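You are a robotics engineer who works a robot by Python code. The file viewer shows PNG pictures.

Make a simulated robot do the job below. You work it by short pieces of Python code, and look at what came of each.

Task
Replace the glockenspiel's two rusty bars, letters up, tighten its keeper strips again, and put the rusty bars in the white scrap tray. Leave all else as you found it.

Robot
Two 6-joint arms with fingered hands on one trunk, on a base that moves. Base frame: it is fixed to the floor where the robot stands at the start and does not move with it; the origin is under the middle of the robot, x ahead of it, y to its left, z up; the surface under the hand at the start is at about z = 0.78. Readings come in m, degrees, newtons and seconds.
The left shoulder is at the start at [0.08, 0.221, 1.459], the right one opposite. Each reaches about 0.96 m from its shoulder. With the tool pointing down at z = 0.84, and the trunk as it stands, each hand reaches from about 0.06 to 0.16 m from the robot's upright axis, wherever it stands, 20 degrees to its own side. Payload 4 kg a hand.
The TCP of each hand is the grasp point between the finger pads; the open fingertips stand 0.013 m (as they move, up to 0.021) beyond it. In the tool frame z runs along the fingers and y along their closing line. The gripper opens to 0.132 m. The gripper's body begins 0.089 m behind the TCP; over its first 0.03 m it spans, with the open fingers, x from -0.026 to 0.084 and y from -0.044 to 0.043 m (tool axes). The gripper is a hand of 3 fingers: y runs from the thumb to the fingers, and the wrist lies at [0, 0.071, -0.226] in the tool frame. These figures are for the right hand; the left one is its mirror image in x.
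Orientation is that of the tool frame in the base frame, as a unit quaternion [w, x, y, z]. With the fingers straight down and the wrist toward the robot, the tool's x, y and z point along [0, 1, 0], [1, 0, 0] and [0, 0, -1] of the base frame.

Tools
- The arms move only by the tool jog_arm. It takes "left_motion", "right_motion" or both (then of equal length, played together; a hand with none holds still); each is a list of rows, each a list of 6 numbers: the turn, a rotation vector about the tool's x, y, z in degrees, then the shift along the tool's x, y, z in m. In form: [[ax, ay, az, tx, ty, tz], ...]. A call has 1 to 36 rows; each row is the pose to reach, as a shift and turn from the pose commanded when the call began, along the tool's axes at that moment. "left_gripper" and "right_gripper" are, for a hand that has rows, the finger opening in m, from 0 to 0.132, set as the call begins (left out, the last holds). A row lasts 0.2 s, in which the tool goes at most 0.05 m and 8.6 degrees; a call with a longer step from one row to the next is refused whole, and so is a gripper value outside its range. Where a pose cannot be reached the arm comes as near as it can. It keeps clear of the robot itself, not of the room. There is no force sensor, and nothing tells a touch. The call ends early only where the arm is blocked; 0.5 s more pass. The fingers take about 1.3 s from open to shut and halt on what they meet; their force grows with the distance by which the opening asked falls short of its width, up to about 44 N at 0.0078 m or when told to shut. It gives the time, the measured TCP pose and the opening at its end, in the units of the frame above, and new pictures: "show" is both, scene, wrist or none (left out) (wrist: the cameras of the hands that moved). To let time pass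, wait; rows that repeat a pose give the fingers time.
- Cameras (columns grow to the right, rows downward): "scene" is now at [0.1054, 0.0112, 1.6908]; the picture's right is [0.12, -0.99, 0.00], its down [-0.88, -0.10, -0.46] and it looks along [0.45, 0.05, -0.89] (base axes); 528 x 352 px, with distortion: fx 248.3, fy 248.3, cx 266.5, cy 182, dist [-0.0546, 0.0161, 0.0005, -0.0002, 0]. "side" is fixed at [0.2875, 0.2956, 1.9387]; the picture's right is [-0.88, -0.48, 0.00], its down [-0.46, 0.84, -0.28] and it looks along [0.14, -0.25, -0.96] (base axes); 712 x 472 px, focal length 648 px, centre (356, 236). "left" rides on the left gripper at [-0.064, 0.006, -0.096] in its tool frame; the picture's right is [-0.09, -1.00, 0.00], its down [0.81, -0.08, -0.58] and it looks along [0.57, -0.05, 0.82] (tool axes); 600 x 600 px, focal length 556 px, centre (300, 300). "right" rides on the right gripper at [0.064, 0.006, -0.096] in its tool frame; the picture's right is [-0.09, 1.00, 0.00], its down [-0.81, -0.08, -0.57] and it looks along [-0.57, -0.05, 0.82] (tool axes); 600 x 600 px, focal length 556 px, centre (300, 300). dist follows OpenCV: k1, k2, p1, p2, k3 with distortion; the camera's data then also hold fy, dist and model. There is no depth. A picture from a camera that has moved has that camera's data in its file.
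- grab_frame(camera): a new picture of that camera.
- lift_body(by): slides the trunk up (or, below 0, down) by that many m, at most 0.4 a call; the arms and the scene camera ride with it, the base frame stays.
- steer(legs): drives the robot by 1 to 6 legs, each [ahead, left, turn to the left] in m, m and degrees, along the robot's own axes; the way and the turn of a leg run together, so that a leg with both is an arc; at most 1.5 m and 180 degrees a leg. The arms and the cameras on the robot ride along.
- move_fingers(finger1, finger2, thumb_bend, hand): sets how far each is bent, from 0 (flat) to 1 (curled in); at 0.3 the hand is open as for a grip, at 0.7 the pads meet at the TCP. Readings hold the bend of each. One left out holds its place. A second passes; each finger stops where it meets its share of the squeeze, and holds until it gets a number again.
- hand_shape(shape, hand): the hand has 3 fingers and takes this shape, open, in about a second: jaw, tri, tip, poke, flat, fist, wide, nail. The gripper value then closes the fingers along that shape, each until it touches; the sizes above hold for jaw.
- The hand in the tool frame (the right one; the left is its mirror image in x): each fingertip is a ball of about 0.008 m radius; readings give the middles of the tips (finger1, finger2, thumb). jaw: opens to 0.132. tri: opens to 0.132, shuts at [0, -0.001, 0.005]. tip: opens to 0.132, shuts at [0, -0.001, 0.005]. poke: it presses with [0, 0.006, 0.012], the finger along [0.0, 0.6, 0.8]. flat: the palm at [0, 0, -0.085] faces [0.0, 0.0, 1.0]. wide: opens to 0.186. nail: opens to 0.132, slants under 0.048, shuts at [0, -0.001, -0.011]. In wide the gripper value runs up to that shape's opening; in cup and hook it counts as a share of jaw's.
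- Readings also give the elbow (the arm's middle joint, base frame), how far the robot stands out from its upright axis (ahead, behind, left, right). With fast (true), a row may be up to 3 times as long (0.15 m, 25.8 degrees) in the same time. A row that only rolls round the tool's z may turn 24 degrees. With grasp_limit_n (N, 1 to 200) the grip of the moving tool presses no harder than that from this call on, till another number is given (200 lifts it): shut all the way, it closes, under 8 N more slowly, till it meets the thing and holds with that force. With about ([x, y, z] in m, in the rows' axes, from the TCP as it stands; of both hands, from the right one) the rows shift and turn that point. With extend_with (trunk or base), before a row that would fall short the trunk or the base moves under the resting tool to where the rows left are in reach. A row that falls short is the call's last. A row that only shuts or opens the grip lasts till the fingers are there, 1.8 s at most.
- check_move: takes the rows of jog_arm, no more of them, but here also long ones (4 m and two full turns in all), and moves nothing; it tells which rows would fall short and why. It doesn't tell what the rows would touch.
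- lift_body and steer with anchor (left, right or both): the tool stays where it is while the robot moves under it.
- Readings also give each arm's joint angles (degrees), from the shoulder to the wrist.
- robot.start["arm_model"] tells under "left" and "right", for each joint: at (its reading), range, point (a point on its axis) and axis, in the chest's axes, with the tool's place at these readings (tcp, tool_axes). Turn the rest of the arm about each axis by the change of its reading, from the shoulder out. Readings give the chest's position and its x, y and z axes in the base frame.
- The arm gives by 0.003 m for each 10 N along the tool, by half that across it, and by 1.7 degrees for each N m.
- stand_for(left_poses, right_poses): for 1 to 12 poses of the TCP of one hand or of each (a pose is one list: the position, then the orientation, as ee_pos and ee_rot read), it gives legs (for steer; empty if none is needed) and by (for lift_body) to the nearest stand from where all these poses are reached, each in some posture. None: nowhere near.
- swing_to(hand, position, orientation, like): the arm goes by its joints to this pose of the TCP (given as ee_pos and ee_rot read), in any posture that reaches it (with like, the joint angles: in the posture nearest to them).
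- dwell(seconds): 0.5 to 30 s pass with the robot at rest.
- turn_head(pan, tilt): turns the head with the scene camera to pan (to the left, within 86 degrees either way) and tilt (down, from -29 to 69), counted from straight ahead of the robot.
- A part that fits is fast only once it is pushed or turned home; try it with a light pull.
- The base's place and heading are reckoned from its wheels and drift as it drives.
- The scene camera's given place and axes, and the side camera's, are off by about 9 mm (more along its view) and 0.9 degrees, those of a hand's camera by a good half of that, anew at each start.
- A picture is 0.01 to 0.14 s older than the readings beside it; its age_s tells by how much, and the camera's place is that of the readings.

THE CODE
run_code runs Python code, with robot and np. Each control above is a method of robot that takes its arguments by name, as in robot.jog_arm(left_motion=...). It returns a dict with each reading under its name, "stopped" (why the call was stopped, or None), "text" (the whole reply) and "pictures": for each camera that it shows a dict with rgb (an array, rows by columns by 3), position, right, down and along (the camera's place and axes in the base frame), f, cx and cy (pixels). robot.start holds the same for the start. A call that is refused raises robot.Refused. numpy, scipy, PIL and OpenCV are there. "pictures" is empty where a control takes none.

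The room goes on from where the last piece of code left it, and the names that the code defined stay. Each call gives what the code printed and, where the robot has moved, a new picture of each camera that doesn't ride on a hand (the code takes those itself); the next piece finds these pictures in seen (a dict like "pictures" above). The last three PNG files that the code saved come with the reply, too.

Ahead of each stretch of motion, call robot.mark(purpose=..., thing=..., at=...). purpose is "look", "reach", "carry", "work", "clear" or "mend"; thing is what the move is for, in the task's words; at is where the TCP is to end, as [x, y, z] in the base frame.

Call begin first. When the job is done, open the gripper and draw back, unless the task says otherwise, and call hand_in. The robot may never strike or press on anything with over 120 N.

Request:
begin()

```text
The code runs in /workdir/runs/start0.
time: 0.0
left_ee_pos: [0.5303, 0.6824, 1.0265]
left_ee_rot: [0.001, 0.707, 0.707, 0.0]
left_grip_width: 0.1321
left_shape: jaw
left_bend: [0.3, 0.3, 0.3]
left_fingertips: [[-0.0122, 0.0734, 0.0047], [0.0121, 0.074, 0.0048], [0.0005, -0.0751, 0.0043]]
left_joint angles: [41.8, 65.5, 0.0, 17.0, -27.4, -112.0, -45.4]
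left_elbow: [0.3455, 0.458, 1.3374]
right_ee_pos: [0.681, -0.0435, 1.0287]
right_ee_rot: [0.0, 0.707, 0.707, -0.001]
right_grip_width: 0.1319
right_shape: jaw
right_bend: [0.3, 0.3, 0.3]
right_fingertips: [[0.0119, 0.0735, 0.0047], [-0.0127, 0.0735, 0.0049], [-0.0002, -0.0742, 0.0036]]
right_joint angles: [-14.7, 71.5, 0.0, 4.5, 10.3, -114.6, 15.7]
right_elbow: [0.4381, -0.1279, 1.3788]
trunk travel left (down, up): [-0.712, 0.128]
robot x, y, heading: [0.0001, -0.0014, -0.0]
stands out: [0.814, 0.29, 0.739, 0.306]
chest position: [0.005, 0.0032, 1.4591]
chest axes: [[1.0, 0.0, -0.0038], [0.0, 1.0, -0.0019], [0.0038, 0.0019, 1.0]]
head pan, tilt: [6.6, 62.7]
at 0 s; pictures: scene, side
```

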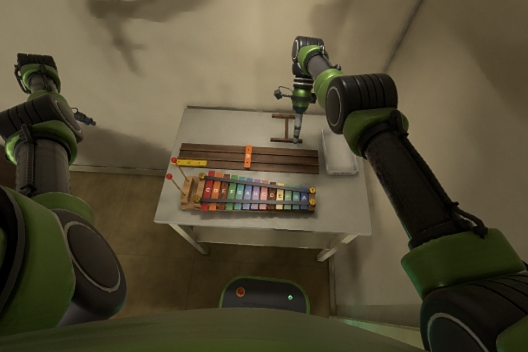

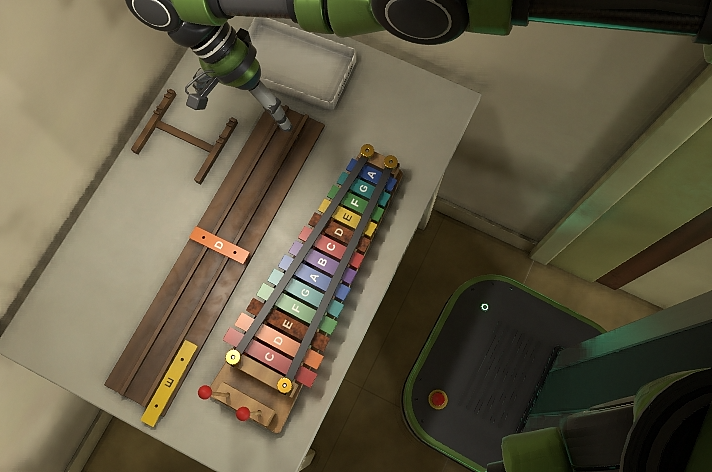

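```python
import numpy as np, cv2
from PIL import Image
print(robot.start.keys())
P=robot.start['pictures']
for k,v in P.items():
    print(k,{a:b for a,b in v.items() if a!='rgb'})
def save(rgb,name,box=None,s=3):
    im=Image.fromarray(rgb)
    if box: im=im.crop(box)
    im=im.resize((int(im.width*s),int(im.height*s)),Image.LANCZOS)
    im.save(name)
save(P['side']['rgb'],'a.png',(180,120,430,450),4)
save(P['side']['rgb'],'b.png',(80,0,380,450),3)
save(P['scene']['rgb'],'c.png',(140,90,390,250),5)
print(robot.start['arm_model'])
print(robot.start['text'])
```

```text
dict_keys(['stopped', 'text', 'time', 'left_ee_pos', 'left_ee_rot', 'left_grip_width', 'left_shape', 'left_bend', 'left_fingertips', 'left_joint angles', 'left_elbow', 'right_ee_pos', 'right_ee_rot', 'right_grip_width', 'right_shape', 'right_bend', 'right_fingertips', 'right_joint angles', 'right_elbow', 'trunk travel left (down, up)', 'robot x, y, heading', 'stands out', 'chest position', 'chest axes', 'head pan, tilt', 'pictures', 'arm_model'])
scene {'position': array([0.1054, 0.0112, 1.6908]), 'right': array([ 0.1155, -0.9933,  0.0014]), 'down': array([-0.8844, -0.1035, -0.4551]), 'along': array([ 0.4522,  0.0513, -0.8904]), 'f': 248.3, 'cx': 266.5, 'cy': 182.0, 'fy': 248.3, 'dist': array([-0.0546,  0.0161,  0.0005, -0.0002,  0.    ]), 'model': 'radial', 'age_s': 0.043}
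right {'position': array([0.6866, 0.0202, 1.1222]), 'right': array([ 9.957e-01, -9.270e-02,  5.000e-04]), 'down': array([-0.0762, -0.8144,  0.5753]), 'along': array([-0.0529, -0.5729, -0.8179]), 'f': 555.7, 'cx': 300.0, 'cy': 300.0, 'age_s': 0.02}
left {'position': array([0.5347, 0.6185, 1.1237]), 'right': array([-0.9955, -0.0941,  0.0019]), 'down': array([-0.0759,  0.8152,  0.5742]), 'along': array([-0.0556,  0.5714, -0.8187]), 'f': 555.7, 'cx': 300.0, 'cy': 300.0, 'age_s': 0.031}
side {'position': array([0.2875, 0.2956, 1.9387]), 'right': array([-0.876 , -0.4823,  0.    ]), 'down': array([-0.4627,  0.8404, -0.2824]), 'along': array([ 0.1362, -0.2473, -0.9593]), 'f': 648.4, 'cx': 356.0, 'cy': 236.0, 'age_s': 0.041}
{'left': {'at': [41.76, 65.52, 0.0, 17.02, -27.38, -111.95, -45.36], 'range': [[-107.0, 107.0], [-66.0, 124.0], [0.0, 0.0], [2.0, 147.0], [-164.0, 164.0], [-115.0, 115.0], [-172.0, 172.0]], 'point': [[0.074, 0.2179, 0.1045], [0.0744, 0.2181, 0.0008], [0.1509, 0.2863, -0.0453], [0.3411, 0.4561, -0.1185], [0.4186, 0.5252, -0.1699], [0.5907, 0.6788, -0.1991], [0.5461, 0.6789, -0.2531]], 'axis': [[-0.0038, -0.0019, 1.0], [0.666, -0.7459, 0.0011], [0.0, 0.0, 0.0], [0.666, -0.7459, 0.0011], [-0.7401, -0.6607, 0.1257], [0.5487, -0.7012, -0.4552], [0.6374, -0.0016, 0.7706]], 'slides': [False, False, False, False, False, False, False], 'tcp': [0.5216, 0.6793, -0.4252], 'tool_axes': [[-0.0005, 1.0, 0.0024], [1.0, 0.0005, 0.0071], [0.0071, 0.0024, -1.0]]}, 'right': {'at': [-14.71, 71.51, 0.0, 4.47, 10.34, -114.55, 15.69], 'range': [[-107.0, 107.0], [-66.0, 124.0], [0.0, 0.0], [2.0, 147.0], [-164.0, 164.0], [-115.0, 115.0], [-172.0, 172.0]], 'point': [[0.074, -0.2238, 0.1036], [0.0744, -0.2236, 0.0], [0.1777, -0.1964, -0.0352], [0.4303, -0.1301, -0.0814], [0.5244, -0.1053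, -0.1443], [0.7428, -0.0479, -0.1997], [0.6982, -0.0478, -0.2536]], 'axis': [[0.0038, 0.0019, -1.0], [0.2539, -0.9672, -0.0009], [0.0, 0.0, 0.0], [0.2539, -0.9672, -0.0009], [0.9393, 0.2468, -0.2382], [0.2084, -0.9622, -0.1751], [-0.6381, 0.0019, -0.7699]], 'slides': [False, False, False, False, False, False, False], 'tcp': [0.6735, -0.0473, -0.4258], 'tool_axes': [[-0.0002, 1.0, 0.0026], [1.0, 0.0002, 0.0061], [0.0061, 0.0026, -1.0]]}}
time: 0.0
left_ee_pos: [0.5303, 0.6824, 1.0265]
left_ee_rot: [0.001, 0.707, 0.707, 0.0]
left_grip_width: 0.1321
left_shape: jaw
left_bend: [0.3, 0.3, 0.3]
left_fingertips: [[-0.0122, 0.0734, 0.0047], [0.0121, 0.074, 0.0048], [0.0005, -0.0751, 0.0043]]
left_joint angles: [41.8, 65.5, 0.0, 17.0, -27.4, -112.0, -45.4]
left_elbow: [0.3455, 0.458, 1.3374]
right_ee_pos: [0.681, -0.0435, 1.0287]
right_ee_rot: [0.0, 0.707, 0.707, -0.001]
right_grip_width: 0.1319
right_shape: jaw
right_bend: [0.3, 0.3, 0.3]
right_fingertips: [[0.0119, 0.0735, 0.0047], [-0.0127, 0.0735, 0.0049], [-0.0002, -0.0742, 0.0036]]
right_joint angles: [-14.7, 71.5, 0.0, 4.5, 10.3, -114.6, 15.7]
right_elbow: [0.4381, -0.1279, 1.3788]
trunk travel left (down, up): [-0.712, 0.128]
robot x, y, heading: [0.0001, -0.0014, -0.0]
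stands out: [0.814, 0.29, 0.739, 0.306]
chest position: [0.005, 0.0032, 1.4591]
chest axes: [[1.0, 0.0, -0.0038], [0.0, 1.0, -0.0019], [0.0038, 0.0019, 1.0]]
head pan, tilt: [6.6, 62.7]
at 0 s; pictures: a.png, b.png, c.png
```

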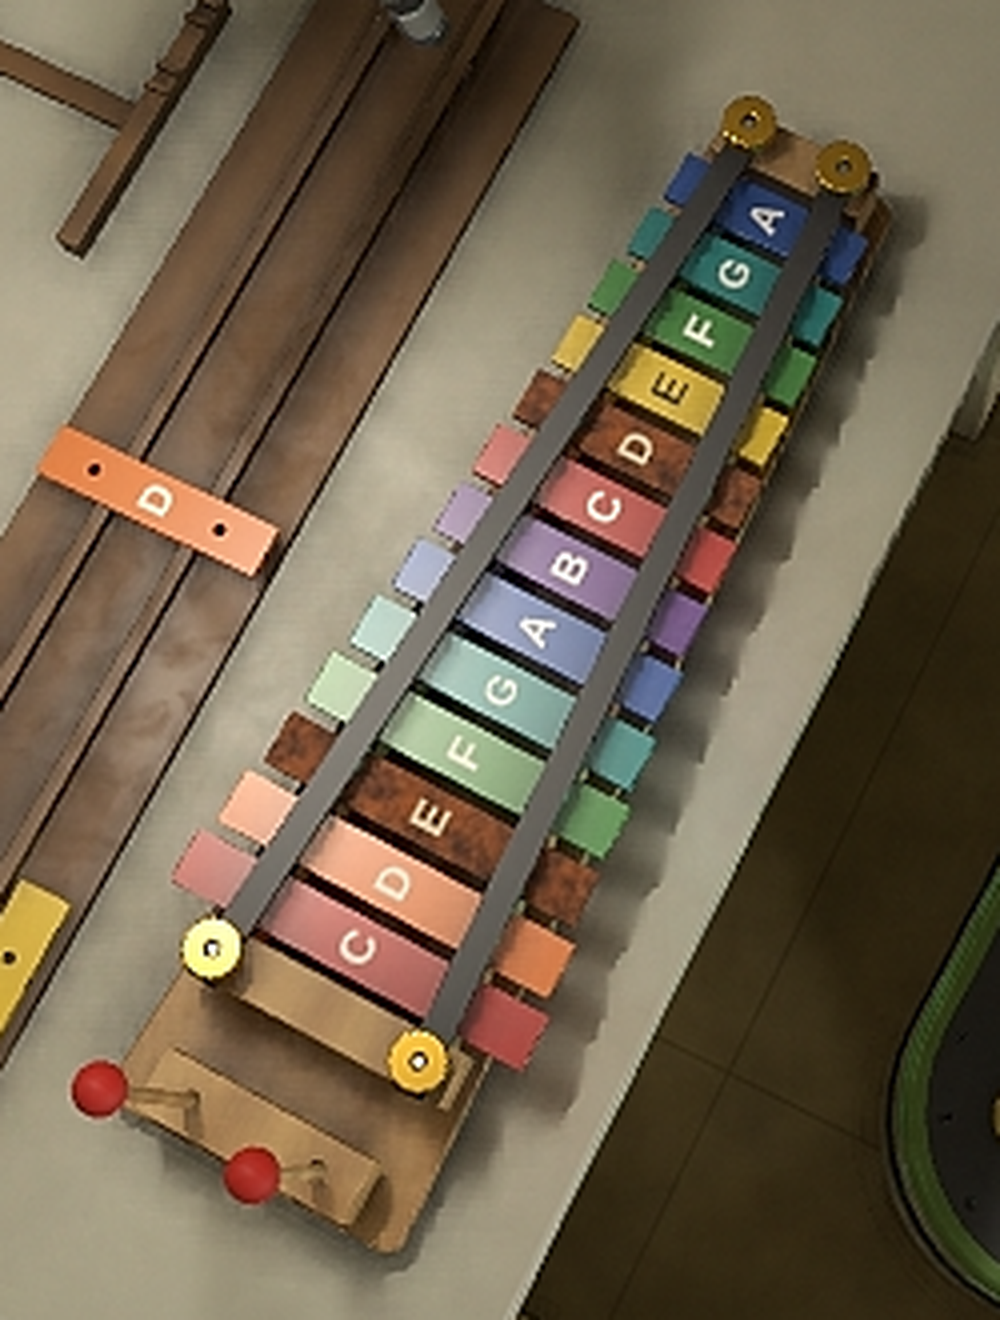

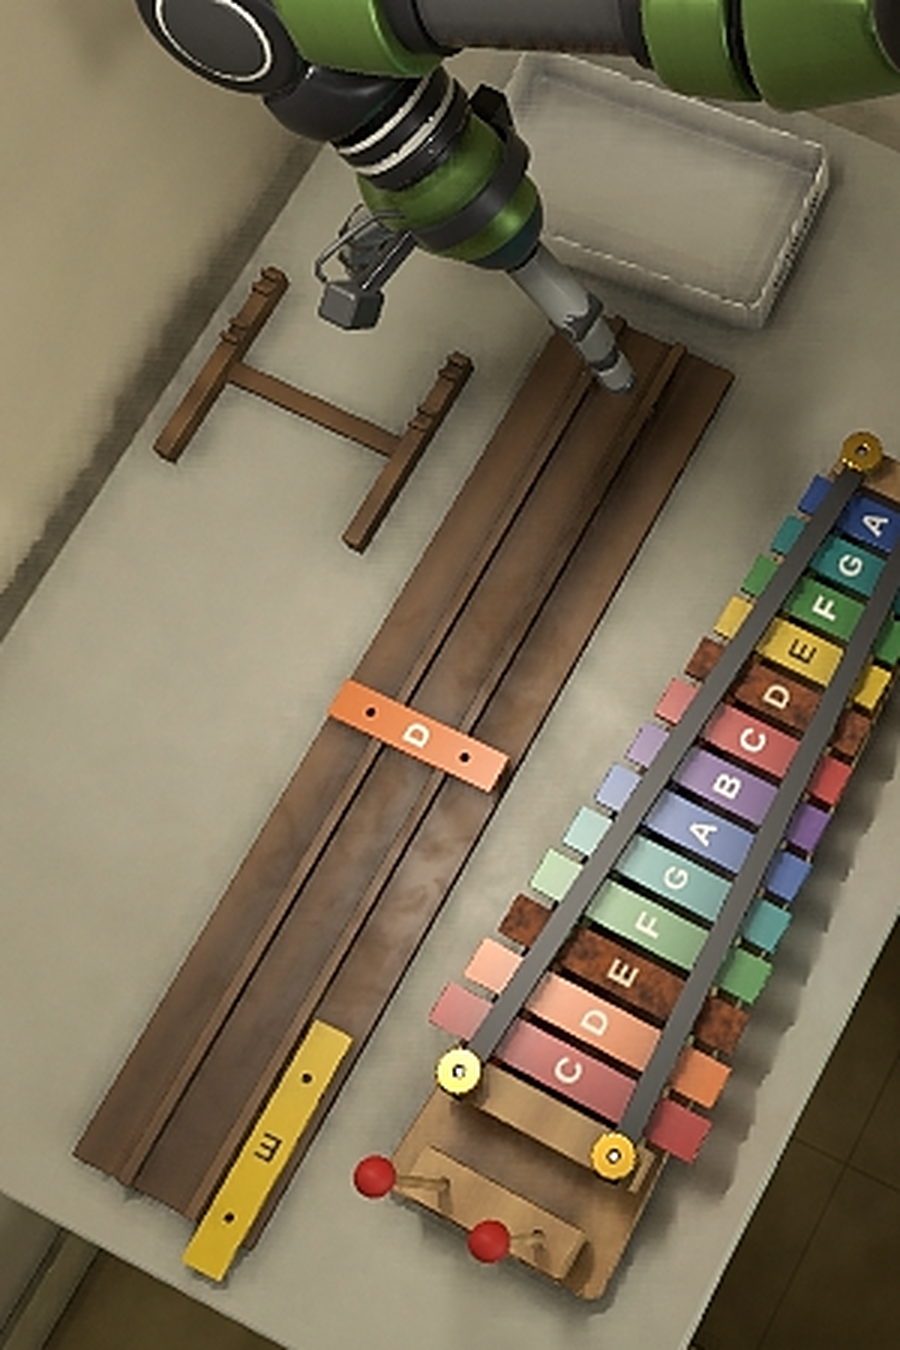

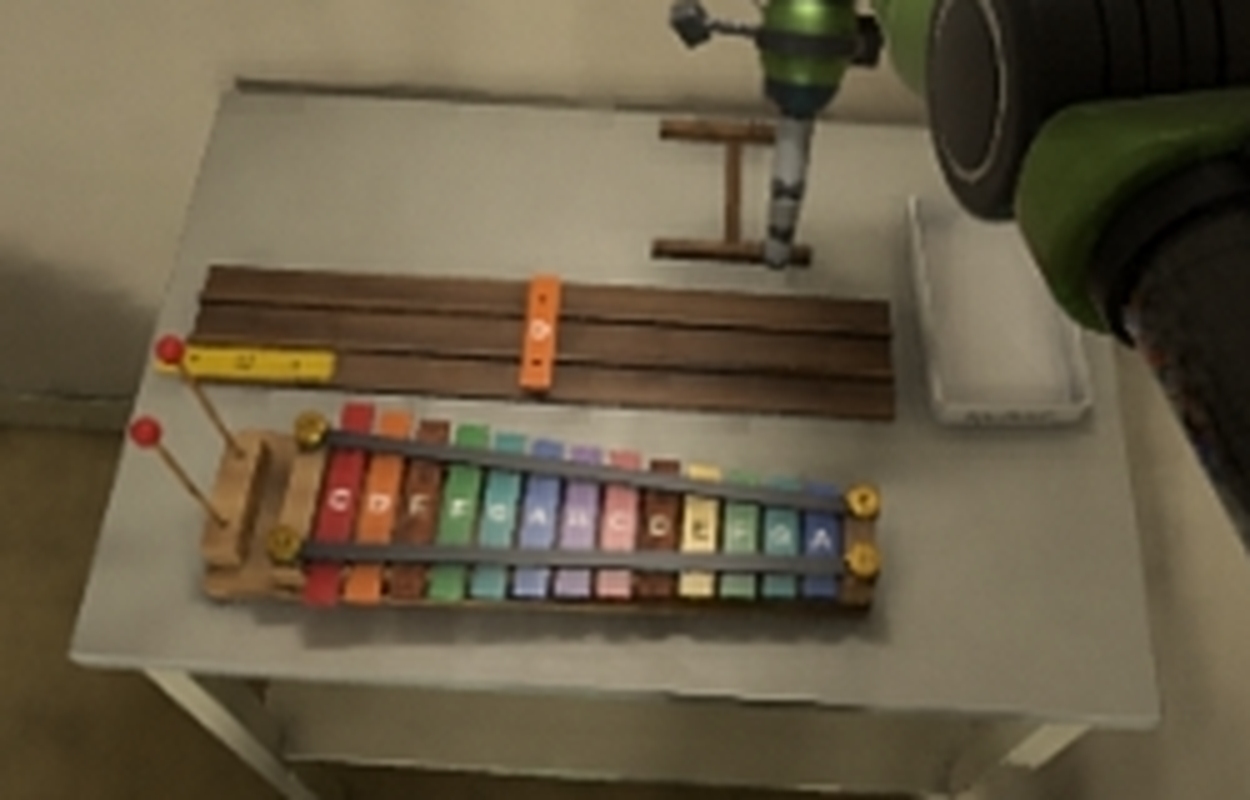

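```python
def avg(cam,n=6):
    fs=[robot.grab_frame(camera=cam)['pictures'][cam] for i in range(n)]
    p=dict(fs[0]); p['rgb']=np.mean([f['rgb'].astype(float) for f in fs],0).astype(np.uint8)
    return p
r=robot.grab_frame(camera='right'); print(r.keys()); print(r['text'])
S0=avg('side');C0=avg('scene');R0=avg('right');L0=avg('left')
save(R0['rgb'],'a.png',None,1.6)
save(L0['rgb'],'b.png',None,1)
save(S0['rgb'],'c.png',None,2)
```

```text
dict_keys(['stopped', 'text', 'taken', 'pictures'])
taken
at 0 s; pictures: a.png, b.png, c.png
```

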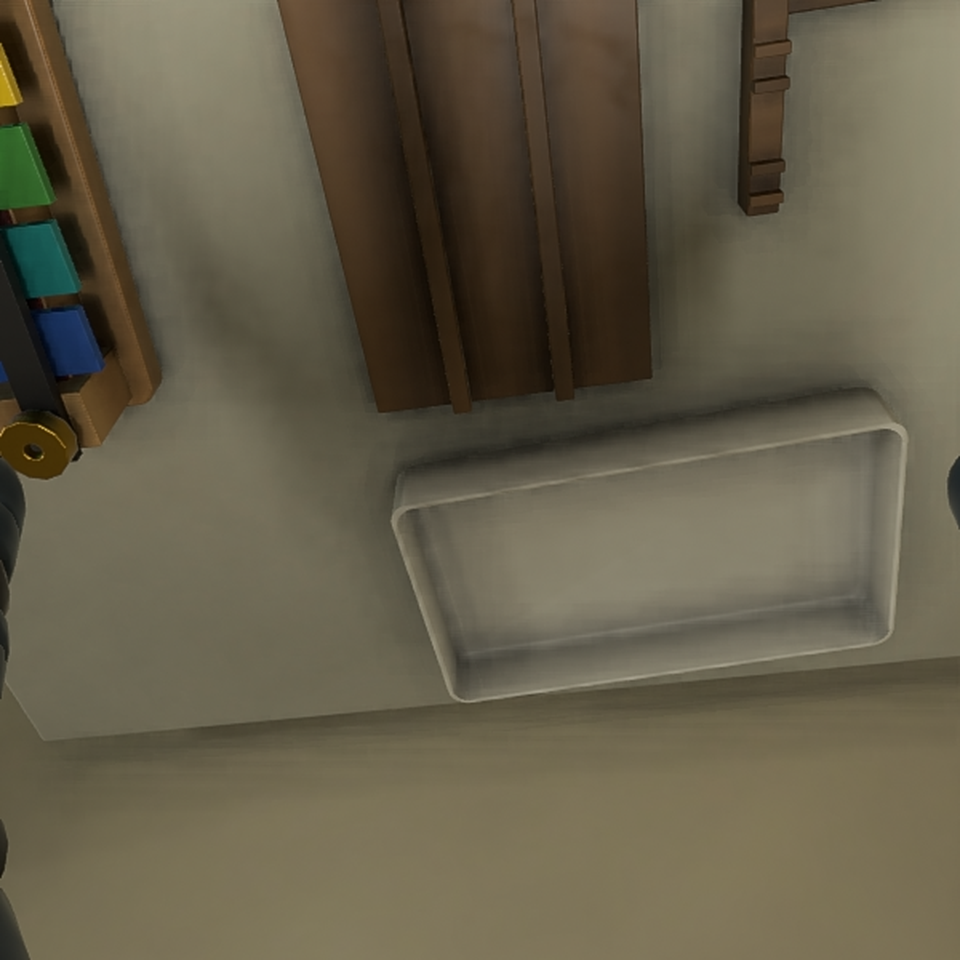

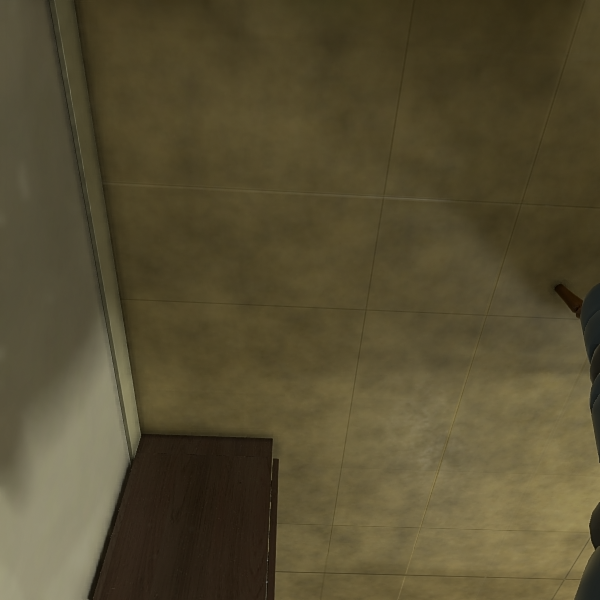

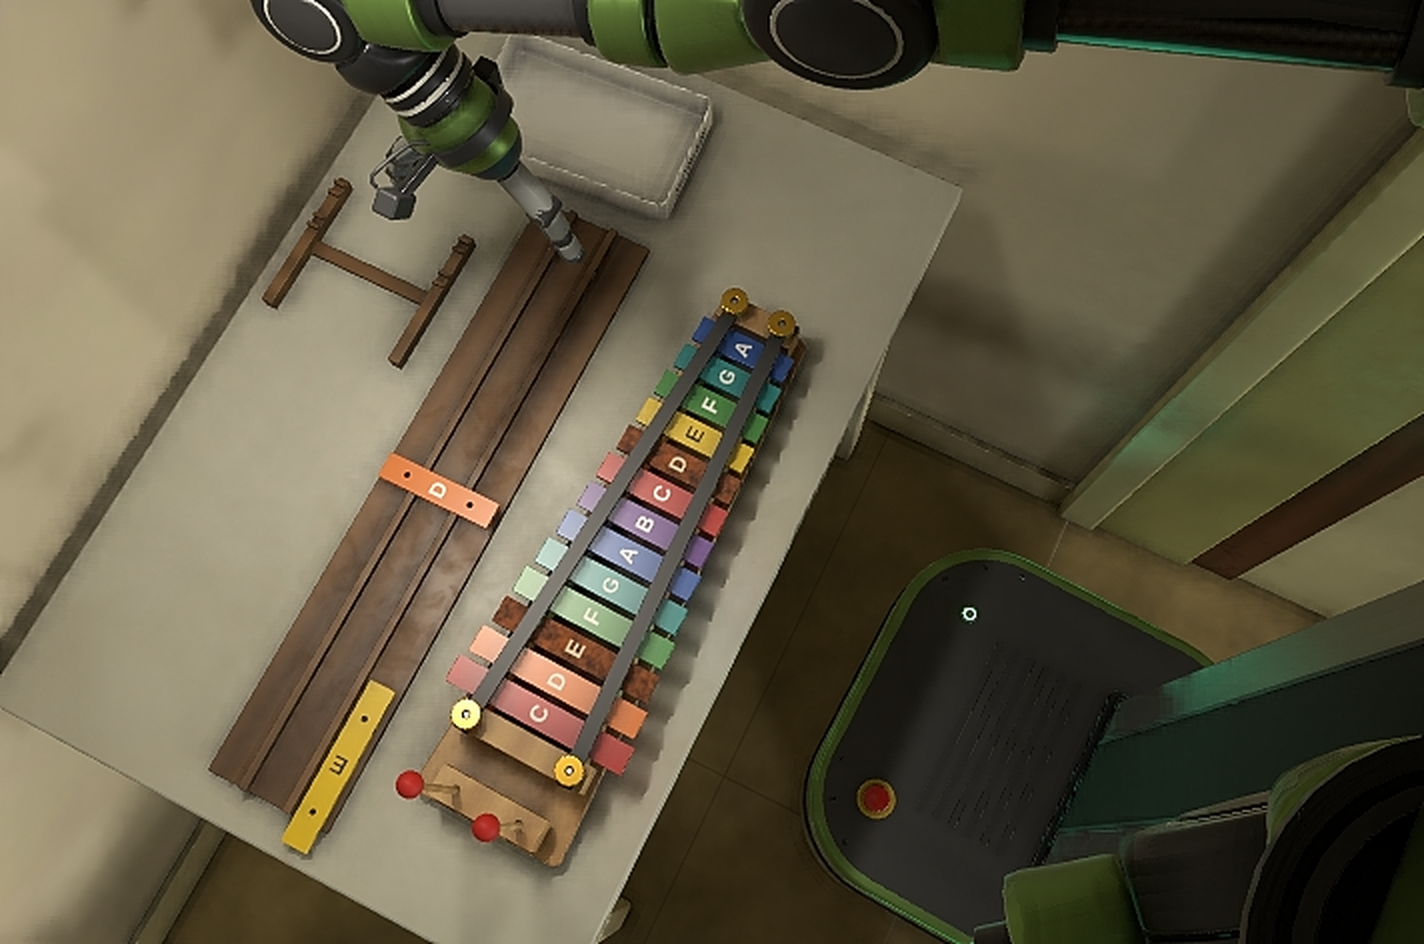

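```python
from scipy.spatial.transform import Rotation as Rot
def ray(p,u,v):
    x=(u-p['cx'])/p['f']; y=(v-p['cy'])/p.get('fy',p['f'])
    if 'dist' in p and p['dist'] is not None:
        K=np.array([[p['f'],0,p['cx']],[0,p.get('fy',p['f']),p['cy']],[0,0,1.]])
        x,y=cv2.undistortPoints(np.array([[[u,v]]],float),K,np.array(p['dist'],float))[0,0]
    d=np.array(p['right'])*x+np.array(p['down'])*y+np.array(p['along'])
    return np.array(p['position'],float),d/np.linalg.norm(d)
def onz(p,u,v,z):
    o,d=ray(p,u,v); return o+d*(z-o[2])/d[2]
def proj(p,X):
    X=np.array(X,float)-p['position']; c=np.array([X@p['right'],X@p['down'],X@p['along']])
    x,y=c[0]/c[2],c[1]/c[2]
    if 'dist' in p and p['dist'] is not None:
        k1,k2,p1,p2,k3=p['dist']; r2=x*x+y*y; s=1+k1*r2+k2*r2*r2+k3*r2**3
        x,y=x*s+2*p1*x*y+p2*(r2+2*x*x), y*s+p1*(r2+2*y*y)+2*p2*x*y
    return np.array([p['cx']+p['f']*x,p['cy']+p.get('fy',p['f'])*y])
def tri(obs):
    A=np.zeros((3,3));b=np.zeros(3);rs=[]
    for p,u,v in obs:
        o,d=ray(p,u,v);M=np.eye(3)-np.outer(d,d);A+=M;b+=M@o;rs.append((o,M))
    X=np.linalg.solve(A,b)
    return X,[float(np.linalg.norm(M@(X-o))) for o,M in rs]
np.set_printoptions(precision=4,suppress=True)
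sc=lambda u,v:(C0,140+u/5-.4,90+v/5-.4)
sd=lambda u,v:(S0,u/2-.25,v/2-.25)
rr=lambda u,v:(R0,u/1.6,v/1.6)
pts={'nutFL':[sc(311,428),sd(466,714)],'nutNL':[sc(284,543),sd(569,771)],'nutFR':[sc(862,500),sd(734,299),rr(34,450)],'nutNR':[sc(862,559),sd(781,322)],
'ballF':[sc(170,350),sd(409,784)],'ballN':[sc(146,432),sd(486,827)],
'Dh1':[sc(542,298),sd(407,475)],'Dh2':[sc(537,363),sd(469,505)],'Eh1':[sc(297,364),sd(364,718)],'Eh2':[sc(194,358),sd(312,812)],
'boardNR':[sc(893,419),sd(649,248),rr(379,412)],'boardFL':[sc(210,266),sd(210,769)],'tabNR':[sc(1158,722),sd(962,187),rr(44,740)],
'rE':[sc(418,505),sd(575,648)],'rD':[sc(660,527),sd(679,464)]}
for k,o in pts.items(): print(k,*tri(o))
print(tri([sd(734,299),rr(34,450)]),tri([sd(649,248),rr(379,412)]),tri([sd(962,187),rr(44,740)]))
save(S0['rgb'],'a.png',(210,330,320,440),9)
save(S0['rgb'],'b.png',(340,130,420,200),12)
save(R0['rgb'],'c.png',(0,160,140,320),7)
```

```text
nutFL [0.5114 0.2966 0.8922] [0.00011144257009161462, 0.00011144257009163078]
nutNL [0.4177 0.2944 0.8932] [0.0011457528731190268, 0.0011457528731189633]
nutFR [ 0.5108 -0.1258  0.8648] [0.014495340714385754, 0.01175128111563655, 0.010037986110779143]
nutNR [ 0.4423 -0.1065  0.9254] [0.0034470467459606865, 0.0034470467459606228]
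ballF [0.4937 0.3563 1.0168] [0.0003237047093886967, 0.00032370470938871424]
ballN [0.4327 0.3545 1.0169] [0.0006104147418037396, 0.0006104147418035977]
Dh1 [0.67   0.1489 0.8581] [0.002777769669633941, 0.0027777696696340225]
Dh2 [0.6105 0.1448 0.8539] [0.002042431567844413, 0.0020424315678445196]
Eh1 [0.5958 0.341  0.8376] [0.0005660229445317988, 0.0005660229445315515]
Eh2 [0.591  0.4254 0.8392] [0.0005536719417157404, 0.0005536719417155696]
boardNR [ 0.6193 -0.1565  0.8059] [0.013177056559251787, 0.011781082036169212, 0.010750561484637088]
boardFL [0.6845 0.4384 0.8361] [0.0016116833246970221, 0.0016116833246970206]
tabNR [ 0.3894 -0.3665  0.7884] [0.016412241521449353, 0.0162785388489132, 0.010205977185582575]
rE [0.4637 0.2084 0.8821] [0.00020966816891413768, 0.00020966816891418788]
rD [0.4642 0.0329 0.8891] [0.0009964110888159427, 0.0009964110888159585]
(array([ 0.5056, -0.1422,  0.8463]), [0.0017474921371575945, 0.0017474921371574924]) (array([ 0.6209, -0.1803,  0.7718]), [0.002607977613347588, 0.0026079776133477632]) (array([ 0.3797, -0.3925,  0.7685]), [0.003065086324884988, 0.0030650863248850063])
at 0 s; pictures: a.png, b.png, c.png
```

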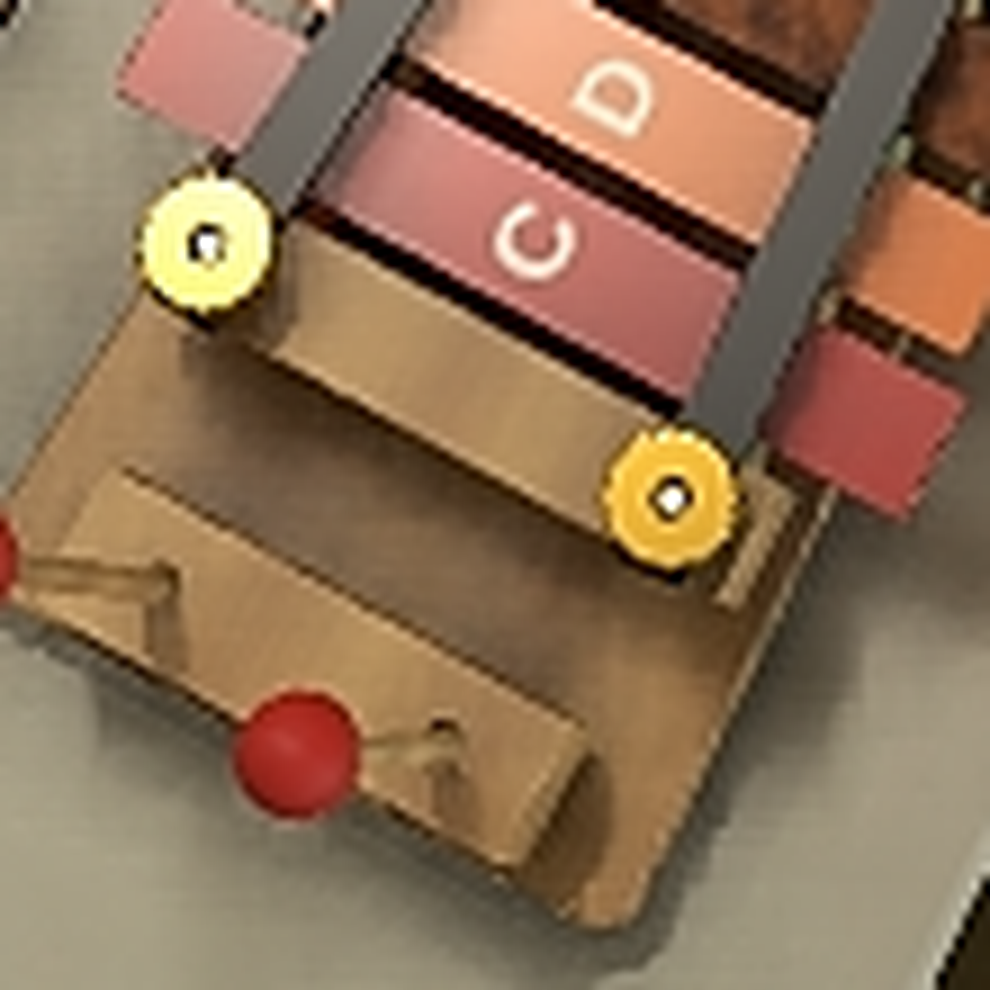

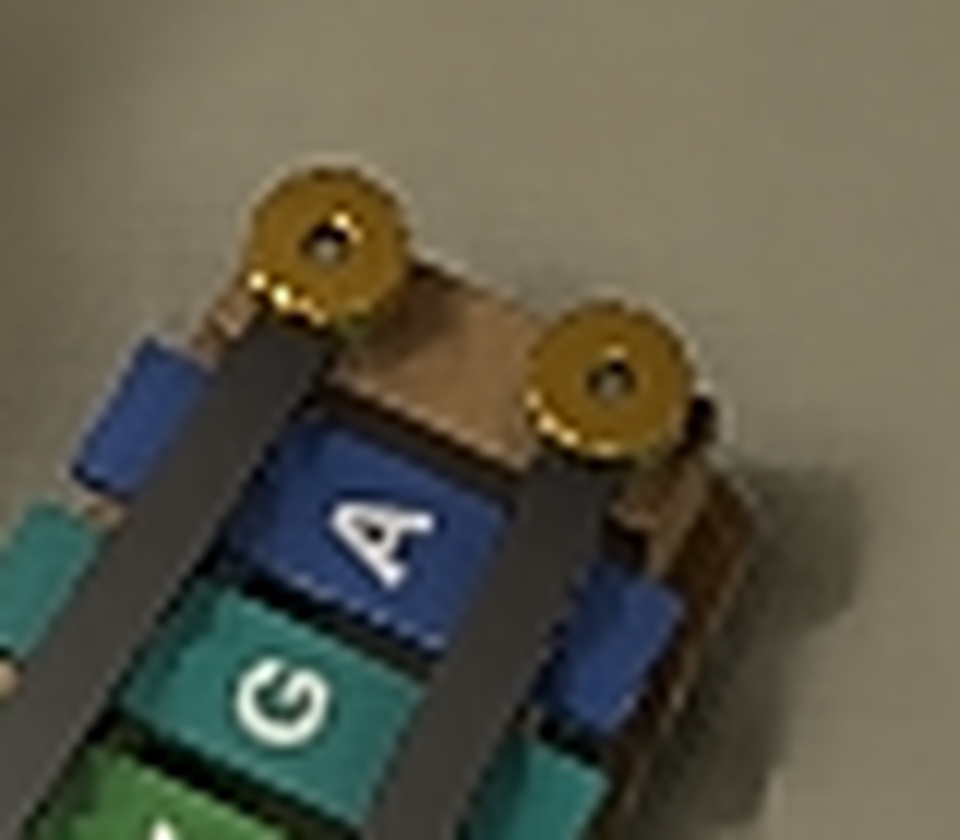

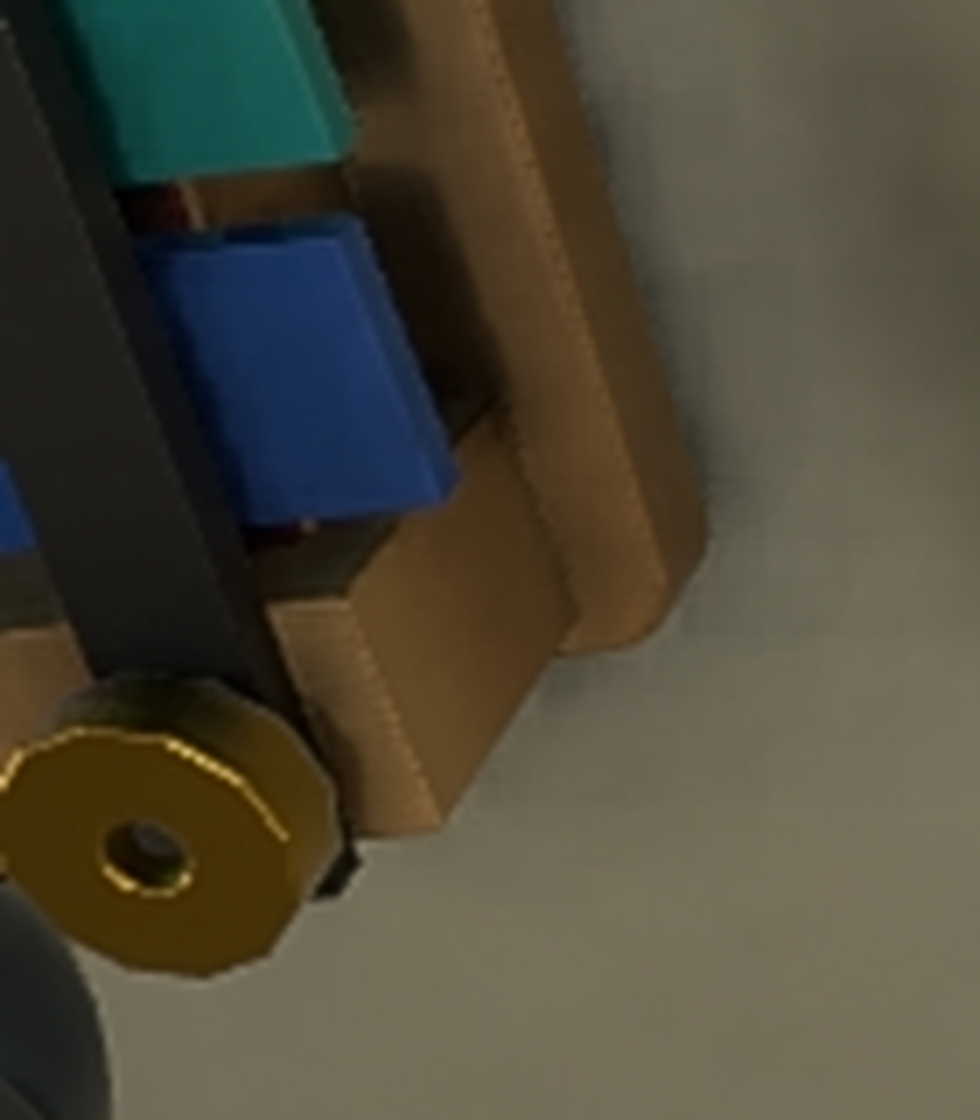

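```python
from scipy.optimize import least_squares
AM=robot.start['arm_model']
def q2R(q): return Rot.from_quat([q[1],q[2],q[3],q[0]]).as_matrix()
def R2q(R):
    x,y,z,w=Rot.from_matrix(R).as_quat(); return [w,x,y,z]
ST=dict(robot.start)
def fk(hand,q,chest=None,full=False):
    m=AM[hand]; R=np.eye(3); t=np.zeros(3); pts=[]
    for i in range(7):
        a=np.array(m['axis'][i]); p=np.array(m['point'][i])
        pts.append(R@p+t)
        if np.linalg.norm(a)<.5: continue
        Ri=Rot.from_rotvec(a/np.linalg.norm(a)*np.radians(q[i]-m['at'][i])).as_matrix()
        t=R@(p-Ri@p)+t; R=R@Ri
    P_=R@np.array(m['tcp'])+t; A=R@np.array(m['tool_axes']).T
    cp=np.array(ST['chest position']) if chest is None else np.array(chest); cA=np.array(ST['chest axes']).T
    if full: return cp+cA@P_, cA@A, [cp+cA@p for p in pts]
    return cp+cA@P_, cA@A
print(fk('right',AM['right']['at']), q2R(ST['right_ee_rot']))
R00=np.array([[0,1,0],[1,0,0],[0,0,-1.]])
def Rz(d): return Rot.from_euler('z',d,degrees=True).as_matrix()
def Ry(d): return Rot.from_euler('y',d,degrees=True).as_matrix()
def Rx(d): return Rot.from_euler('x',d,degrees=True).as_matrix()
def down(yaw): return Rz(yaw)@R00
IDX=[0,1,3,4,5,6]
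def ik(hand,p,R,q0,chest=None):
    rng=np.array(AM[hand]['range'])[IDX]
    def full(x):
        q=np.zeros(7); q[IDX]=x; return q
    def f(x):
        P_,A=fk(hand,full(x),chest)
        return np.r_[(P_-p)*100,Rot.from_matrix(A@R.T).as_rotvec()*20]
    x0=np.clip(np.array(q0)[IDX],rng[:,0]+.01,rng[:,1]-.01)
    s=least_squares(f,x0,bounds=(rng[:,0],rng[:,1]))
    return full(s.x),np.linalg.norm(s.fun)
for hand,p in [('right',[0.505,-0.142,0.85]),('right',[0.45,-0.142,0.85]),('left',[0.52,0.29,0.85]),('left',[0.42,0.29,0.85])]:
    print(hand,p)
    for sg in (1,-1):
        q=AM[hand]['at']
        for yaw in range(0,sg*211,sg*30):
            q,e=ik(hand,np.array(p),down(yaw),q); print(yaw,np.round(q),round(e,2))
```

```text
(array([ 0.6769, -0.0449,  1.0308]), array([[-0.0002,  1.    ,  0.0023],
       [ 1.    ,  0.0002,  0.0007],
       [ 0.0007,  0.0023, -1.    ]])) [[-0.      1.     -0.0014]
 [ 1.     -0.     -0.0014]
 [-0.0014 -0.0014 -1.    ]]
right [0.505, -0.142, 0.85]
0 [  -9.   53.    0.    2.    6. -107.    8.] 5.65
30 [ -13.   53.    0.    2.  -11. -106.  -15.] 5.79
60 [ -17.   52.    0.    2.  -26. -101.  -37.] 6.8
90 [-20.  51.   0.   2. -38. -91. -58.] 8.53
120 [-22.  50.   0.   2. -45. -78. -79.] 10.75
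150 [ -21.   50.    0.    2.  -43.  -62. -106.] 13.03
180 [ -14.   51.    0.    2.  -17.  -46. -155.] 14.59
210 [ -18.   50.    0.    2.  -16.  -42. -172.] 15.98
0 [  -9.   53.    0.    2.    6. -107.    8.] 5.65
-30 [  -5.   52.    0.    2.   22. -103.   30.] 6.41
-60 [ -1.  51.   0.   2.  35. -94.  51.] 7.95
-90 [  1.  51.   0.   2.  44. -83.  72.] 10.05
-120 [  1.  50.   0.   2.  45. -68.  97.] 12.37
-150 [ -4.  51.   0.   2.  29. -50. 137.] 14.27
-180 [ -5.  51.   0.   2.  12. -43. 172.] 15.23
-210 [  3.  48.   0.   2.  26. -38. 172.] 18.58
right [0.45, -0.142, 0.85]
0 [ -10.   50.    0.    2.    7. -110.    9.] 8.44
30 [ -15.   50.    0.    2.  -10. -110.  -13.] 8.52
60 [ -20.   49.    0.    2.  -25. -105.  -35.] 9.45
90 [-23.  48.   0.   2. -37. -96. -55.] 11.11
120 [-26.  48.   0.   2. -45. -84. -76.] 13.28
150 [ -25.   47.    0.    2.  -45.  -69. -102.] 15.61
180 [ -17.   49.    0.    2.  -21.  -51. -150.] 17.35
210 [ -20.   48.    0.    2.  -15.  -47. -172.] 18.48
0 [ -10.   50.    0.    2.    7. -110.    9.] 8.44
-30 [  -5.   50.    0.    2.   22. -106.   31.] 9.2
-60 [ -1.  49.   0.   2.  35. -98.  51.] 10.73
-90 [  2.  48.   0.   2.  44. -87.  72.] 12.82
-120 [  2.  47.   0.   2.  46. -72.  96.] 15.16
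-150 [ -4.  48.   0.   2.  29. -54. 137.] 17.12
-180 [ -6.  48.   0.   2.  12. -48. 172.] 18.06
-210 [  3.  45.   0.   2.  26. -43. 172.] 21.0
left [0.52, 0.29, 0.85]
0 [   8.   42.    0.   25.   -5. -115.   -8.] 4.97
30 [  11.   19.    0.   66.   14. -115.   24.] 4.45
60 [  15.   17.    0.   72.   30. -115.   53.] 0.82
90 [  18.   13.    0.   79.   39. -103.   78.] 0.0
120 [ 18.   7.   0.  87.  39. -85. 102.] 0.0
150 [ 15.   2.   0.  93.  30. -67. 130.] 0.0
180 [ 11.  -1.   0.  96.   8. -56. 167.] 0.0
210 [ 18.  -4.   0.  96.  14. -50. 172.] 7.75
0 [   8.   42.    0.   25.   -5. -115.   -8.] 4.97
-30 [   4.   18.    0.   70.  -25. -115.  -42.] 2.6
-60 [   1.   15.    0.   76.  -36. -109.  -68.] 0.0
-90 [ -0.   9.   0.  84. -40. -93. -92.] 0.0
-120 [   1.    4.    0.   91.  -35.  -74. -117.] 0.0
-150 [   5.   -0.    0.   95.  -18.  -59. -151.] 0.0
-180 [   3.   -2.    0.   96.  -10.  -53. -172.] 4.23
-210 [  -6.   -7.    0.   96.  -23.  -41. -172.] 12.62
left [0.42, 0.29, 0.85]
0 [   9.   48.    0.    2.   -6. -112.   -8.] 9.98
30 [  15.   48.    0.    2.   10. -111.   14.] 10.08
60 [  20.   48.    0.    2.   25. -107.   35.] 11.0
90 [ 24.  47.   0.   2.  37. -98.  55.] 12.63
120 [ 27.  46.   0.   2.  46. -87.  75.] 14.78
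150 [ 27.  45.   0.   2.  46. -72. 100.] 17.13
180 [ 18.  47.   0.   2.  22. -53. 149.] 18.93
210 [ 20.  46.   0.   2.  15. -49. 172.] 20.0
0 [   9.   48.    0.    2.   -6. -112.   -8.] 9.98
-30 [   4.   48.    0.    2.  -22. -108.  -30.] 10.71
-60 [  -0.   47.    0.    2.  -35. -101.  -50.] 12.19
-90 [ -4.  46.   0.   2. -44. -90. -70.] 14.23
-120 [ -4.  45.   0.   2. -47. -76. -93.] 16.57
-150 [   2.   47.    0.    2.  -32.  -57. -133.] 18.63
-180 [   5.   47.    0.    2.  -12.  -50. -172.] 19.55
-210 [  -5.   44.    0.    2.  -25.  -46. -172.] 22.18
at 0 s; pictures: none, as the robot has not moved
```

```python
for hand,p in [('right',[0.505,-0.142,0.85]),('right',[0.45,-0.142,0.85]),('left',[0.42,0.29,0.85])]:
  for dz in (0,0.11):
    print(hand,p,dz)
    ch=np.array(ST['chest position'])+[0,0,dz]
    for sg in (1,-1):
        q=np.array([0,20,0,70,0,-100,0.])
        out=[]
        for yaw in range(0,sg*181,sg*30):
            q,e=ik(hand,np.array(p),down(yaw),q,ch); print(yaw,np.round(q),round(e,2))
def rows_for(p0,R0,poses):
    return [list(np.r_[np.degrees(Rot.from_matrix(R0.T@R).as_rotvec()),R0.T@(np.array(p)-p0)]) for p,R in poses]
p0=np.array(ST['right_ee_pos']);R0_=q2R(ST['right_ee_rot'])
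r=robot.check_move(right_motion=rows_for(p0,R0_,[([0.6,-0.1,1.0],down(30)),([0.505,-0.142,0.95],down(60)),([0.505,-0.142,0.85],down(90))]))
print(r['text'])
```

```text
right [0.505, -0.142, 0.85] 0
0 [  -9.   15.    0.   71.    7. -115.   12.] 5.47
30 [ -12.   15.    0.   72.  -13. -115.  -22.] 4.96
60 [ -16.   15.    0.   76.  -30. -115.  -52.] 1.41
90 [ -19.   11.    0.   82.  -39. -104.  -77.] 0.0
120 [ -20.    5.    0.   89.  -39.  -87. -101.] 0.0
150 [ -17.   -0.    0.   95.  -31.  -68. -128.] 0.0
180 [ -12.   -3.    0.   98.  -10.  -56. -165.] 0.0
0 [  -9.   15.    0.   71.    7. -115.   12.] 5.47
-30 [  -6.   15.    0.   75.   25. -115.   44.] 2.75
-60 [  -2.   12.    0.   80.   37. -109.   69.] 0.0
-90 [ -1.   7.   0.  87.  40. -92.  93.] 0.0
-120 [ -3.   1.   0.  93.  34. -74. 119.] 0.0
-150 [ -7.  -2.   0.  97.  17. -59. 153.] 0.0
-180 [ -4.  -4.   0.  98.  10. -53. 172.] 4.64
right [0.505, -0.142, 0.85] 0.11
0 [  -9.   28.    0.   37.    6. -104.    8.] 0.0
30 [ -13.   27.    0.   38.  -11. -104.  -16.] 0.0
60 [-17.  22.   0.  46. -26. -99. -40.] 0.0
90 [-19.  16.   0.  56. -37. -88. -64.] 0.0
120 [-20.   9.   0.  65. -42. -71. -87.] 0.0
150 [ -17.    3.    0.   72.  -37.  -52. -116.] 0.0
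180 [ -12.    0.    0.   76.  -13.  -38. -160.] 0.0
0 [  -9.   28.    0.   37.    6. -104.    8.] 0.0
-30 [  -5.   24.    0.   43.   22. -101.   33.] 0.0
-60 [ -2.  18.   0.  53.  35. -92.  57.] 0.0
-90 [ -1.  11.   0.  63.  41. -77.  80.] 0.0
-120 [ -3.   5.   0.  71.  40. -58. 106.] 0.0
-150 [ -7.   1.   0.  75.  23. -41. 144.] 0.0
-180 [ -5.  -0.   0.  76.  12. -34. 172.] 3.79
right [0.45, -0.142, 0.85] 0
0 [ -11.    2.    0.   89.    8. -115.   14.] 6.23
30 [ -14.    2.    0.   89.  -12. -115.  -21.] 5.9
60 [ -18.    4.    0.   89.  -29. -115.  -51.] 2.57
90 [ -22.    3.    0.   92.  -39. -107.  -76.] 0.0
120 [-23.  -3.   0.  98. -40. -89. -99.] 0.0
150 [ -20.   -8.    0.  103.  -32.  -70. -126.] 0.0
180 [ -15.  -11.    0.  106.  -11.  -56. -162.] 0.0
0 [ -11.    2.    0.   89.    8. -115.   14.] 6.23
-30 [  -7.    4.    0.   89.   26. -115.   46.] 3.45
-60 [  -2.    4.    0.   91.   38. -111.   71.] 0.0
-90 [ -1.  -2.   0.  97.  40. -93.  94.] 0.0
-120 [ -3.  -7.   0. 102.  34. -74. 119.] 0.0
-150 [ -8. -11.   0. 106.  17. -58. 154.] 0.0
-180 [ -4. -13.   0. 106.  11. -52. 172.] 4.78
right [0.45, -0.142, 0.85] 0.11
0 [ -10.   15.    0.   57.    7. -111.   10.] 0.0
30 [ -15.   15.    0.   57.  -10. -111.  -16.] 0.0
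60 [ -19.   12.    0.   62.  -26. -104.  -40.] 0.0
90 [-22.   6.   0.  69. -37. -92. -64.] 0.0
120 [-23.   0.   0.  76. -41. -75. -87.] 0.0
150 [ -20.   -5.    0.   81.  -37.  -55. -114.] 0.0
180 [ -15.   -8.    0.   84.  -15.  -38. -157.] 0.0
0 [ -10.   15.    0.   57.    7. -111.   10.] 0.0
-30 [  -6.   12.    0.   61.   23. -106.   36.] 0.0
-60 [ -2.   7.   0.  67.  35. -95.  59.] 0.0
-90 [ -1.   2.   0.  74.  41. -79.  82.] 0.0
-120 [ -3.  -4.   0.  80.  39. -59. 107.] 0.0
-150 [ -8.  -8.   0.  84.  22. -41. 146.] 0.0
-180 [ -5.  -9.   0.  84.  12. -34. 172.] 3.98
left [0.42, 0.29, 0.85] 0
0 [  10.   -4.    0.   95.   -8. -115.  -14.] 6.4
30 [  13.   -4.    0.   95.   12. -115.   22.] 6.02
60 [  18.   -1.    0.   95.   29. -115.   52.] 2.77
90 [  22.   -2.    0.   97.   39. -108.   76.] 0.0
120 [ 23.  -8.   0. 103.  40. -90.  99.] 0.0
150 [ 20. -13.   0. 107.  32. -70. 125.] 0.0
180 [ 14. -16.   0. 110.  11. -56. 163.] 0.0
0 [  10.   -4.    0.   95.   -8. -115.  -14.] 6.4
-30 [   6.   -2.    0.   95.  -26. -115.  -45.] 3.76
-60 [   1.   -1.    0.   96.  -37. -112.  -70.] 0.0
-90 [ -0.  -6.   0. 102. -40. -94. -93.] 0.0
-120 [   1.  -12.    0.  107.  -35.  -74. -118.] 0.0
-150 [   7.  -15.    0.  110.  -17.  -58. -152.] 0.0
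-180 [   3.  -17.    0.  110.  -11.  -52. -172.] 4.41
left [0.42, 0.29, 0.85] 0.11
0 [   9.    9.    0.   65.   -7. -114.  -10.] 0.0
30 [  15.    9.    0.   65.   11. -113.   16.] 0.0
60 [  19.    6.    0.   69.   26. -106.   41.] 0.0
90 [ 22.   1.   0.  75.  37. -93.  64.] 0.0
120 [ 23.  -5.   0.  81.  41. -75.  86.] 0.0
150 [ 20. -10.   0.  86.  37. -55. 113.] 0.0
180 [ 14. -13.   0.  89.  15. -38. 157.] 0.0
0 [   9.    9.    0.   65.   -7. -114.  -10.] 0.0
-30 [   5.    7.    0.   68.  -23. -108.  -35.] 0.0
-60 [  1.   2.   0.  73. -35. -96. -59.] 0.0
-90 [ -0.  -3.   0.  80. -41. -80. -81.] 0.0
-120 [   1.   -9.    0.   85.  -39.  -60. -106.] 0.0
-150 [   7.  -12.    0.   88.  -23.  -41. -144.] 0.0
-180 [   4.  -14.    0.   88.  -12.  -34. -172.] 3.68
right hand would fall short: row 1, 2, 3 (row 1: joint 3, 5 at its end (1 is at the shoulder); short by 0.099 m and 29.0 degrees; another posture of the arm reaches the last pose; with extend_with the robot looks for a place from which the rows are in reach)
right fingertips at the last pose, as now bent (base frame): [[0.49, -0.07, 0.846], [0.514, -0.07, 0.846], [0.502, -0.219, 0.846]]
at 0 s; pictures: scene, side
```

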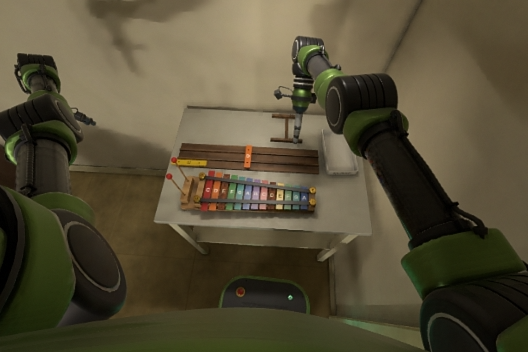

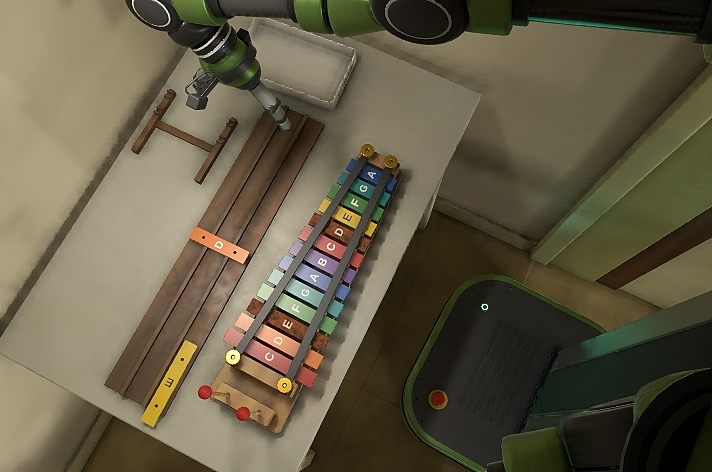

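```python
for k,z in [('nutFL',.85),('nutNL',.85),('nutFR',.85),('nutNR',.85),('ballF',.98),('ballN',.98),('Dh1',.81),('Dh2',.81),('Eh1',.795),('Eh2',.795),('rE',.835),('rD',.835),('boardNR',.785),('boardFL',.785),('tabNR',.78)]:
    print(k,[onz(*o,z) for o in pts[k]])
# bar lengths (side picture x4 crop at 180,120)
s4=lambda u,v:(S0,180+u/4-.375,120+v/4-.375)
for n,a,b,z in [('rE',(280,738),(585,905),.835),('rD',(525,390),(752,510),.835),('C',(186,852),(538,1047),.835),('A',(680,172),(857,262),.835),('newD',(52,445),(268,555),.81)]:
    A=onz(*s4(*a),z);B=onz(*s4(*b),z);print(n,A,B,np.linalg.norm(A-B))
A=onz(*sd(382,684),.795);B=onz(*sd(294,848),.795);print('newE',A,B,np.linalg.norm(A-B))
for n,u,v in [('rail1a',268,300),('rail1b',343,184),('rail2a',396,361),('rail2b',468,241),('tray',665,215),('tray',713,105),('tray',520,35),('tabfar',0,700),('tabfar',380,95)]:
    print(n,onz(*sd(u,v),.80))
save(S0['rgb'],'a.png',(120,320,220,440),9)
save(S0['rgb'],'b.png',(120,70,260,200),7)
save(C0['rgb'],'c.png',(260,20,350,150),8)
```

```text
nutFL [array([0.5327, 0.3117, 0.85  ]), array([0.5205, 0.2965, 0.85  ])]
nutNL [array([0.4356, 0.3091, 0.85  ]), array([0.4221, 0.2951, 0.85  ])]
nutFR [array([ 0.5205, -0.1136,  0.85  ]), array([ 0.5044, -0.1388,  0.85  ]), array([ 0.5079, -0.1419,  0.85  ])]
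nutNR [array([ 0.4725, -0.1152,  0.85  ]), array([ 0.4563, -0.1395,  0.85  ])]
ballF [array([0.5147, 0.3754, 0.98  ]), array([0.5022, 0.3586, 0.98  ])]
ballN [array([0.4512, 0.373 , 0.98  ]), array([0.438 , 0.3573, 0.98  ])]
Dh1 [array([0.7001, 0.1588, 0.81  ]), array([0.6893, 0.1403, 0.81  ])]
Dh2 [array([0.6351, 0.1531, 0.81  ]), array([0.6251, 0.1371, 0.81  ])]
Eh1 [array([0.6198, 0.3578, 0.795 ]), array([0.6082, 0.3424, 0.795 ])]
Eh2 [array([0.6157, 0.4472, 0.795 ]), array([0.6036, 0.4303, 0.795 ])]
rE [array([0.4843, 0.22  , 0.835 ]), array([0.4717, 0.2044, 0.835 ])]
rD [array([0.4876, 0.035 , 0.835 ]), array([0.4741, 0.0185, 0.835 ])]
boardNR [array([ 0.6307, -0.1468,  0.785 ]), array([ 0.616 , -0.1722,  0.785 ]), array([ 0.6239, -0.1754,  0.785 ])]
boardFL [array([0.7176, 0.4649, 0.785 ]), array([0.7043, 0.444 , 0.785 ])]
tabNR [array([ 0.3956, -0.353 ,  0.78  ]), array([ 0.3773, -0.3826,  0.78  ]), array([ 0.3899, -0.3829,  0.78  ])]
rE [0.5456 0.2065 0.835 ] [0.3954 0.2052 0.835 ] 0.1502045837213164
rD [0.5319 0.0192 0.835 ] [0.4163 0.0191 0.835 ] 0.11558721678097525
C [0.555  0.2675 0.835 ] [0.3836 0.2657 0.835 ] 0.17142741214165821
A [ 0.5222 -0.1063  0.835 ] [ 0.4304 -0.1065  0.835 ] 0.09177151574142473
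newD [0.7127 0.1394 0.81  ] [0.5997 0.1361 0.81  ] 0.11313707686120458
newE [0.6106 0.31   0.795 ] [0.6005 0.4622 0.795 ] 0.15255069915189945
rail1a [0.9027 0.0562 0.8   ]
rail1b [ 0.9083 -0.0814  0.8   ]
rail2a [0.7622 0.0498 0.8   ]
rail2b [ 0.7685 -0.0883  0.8   ]
tray [ 0.6155 -0.2043  0.8   ]
tray [ 0.6333 -0.3333  0.8   ]
tray [ 0.8441 -0.3096  0.8   ]
tabfar [0.8929 0.482  0.8   ]
tabfar [ 0.9308 -0.1825  0.8   ]
at 0 s; pictures: a.png, b.png, c.png
```

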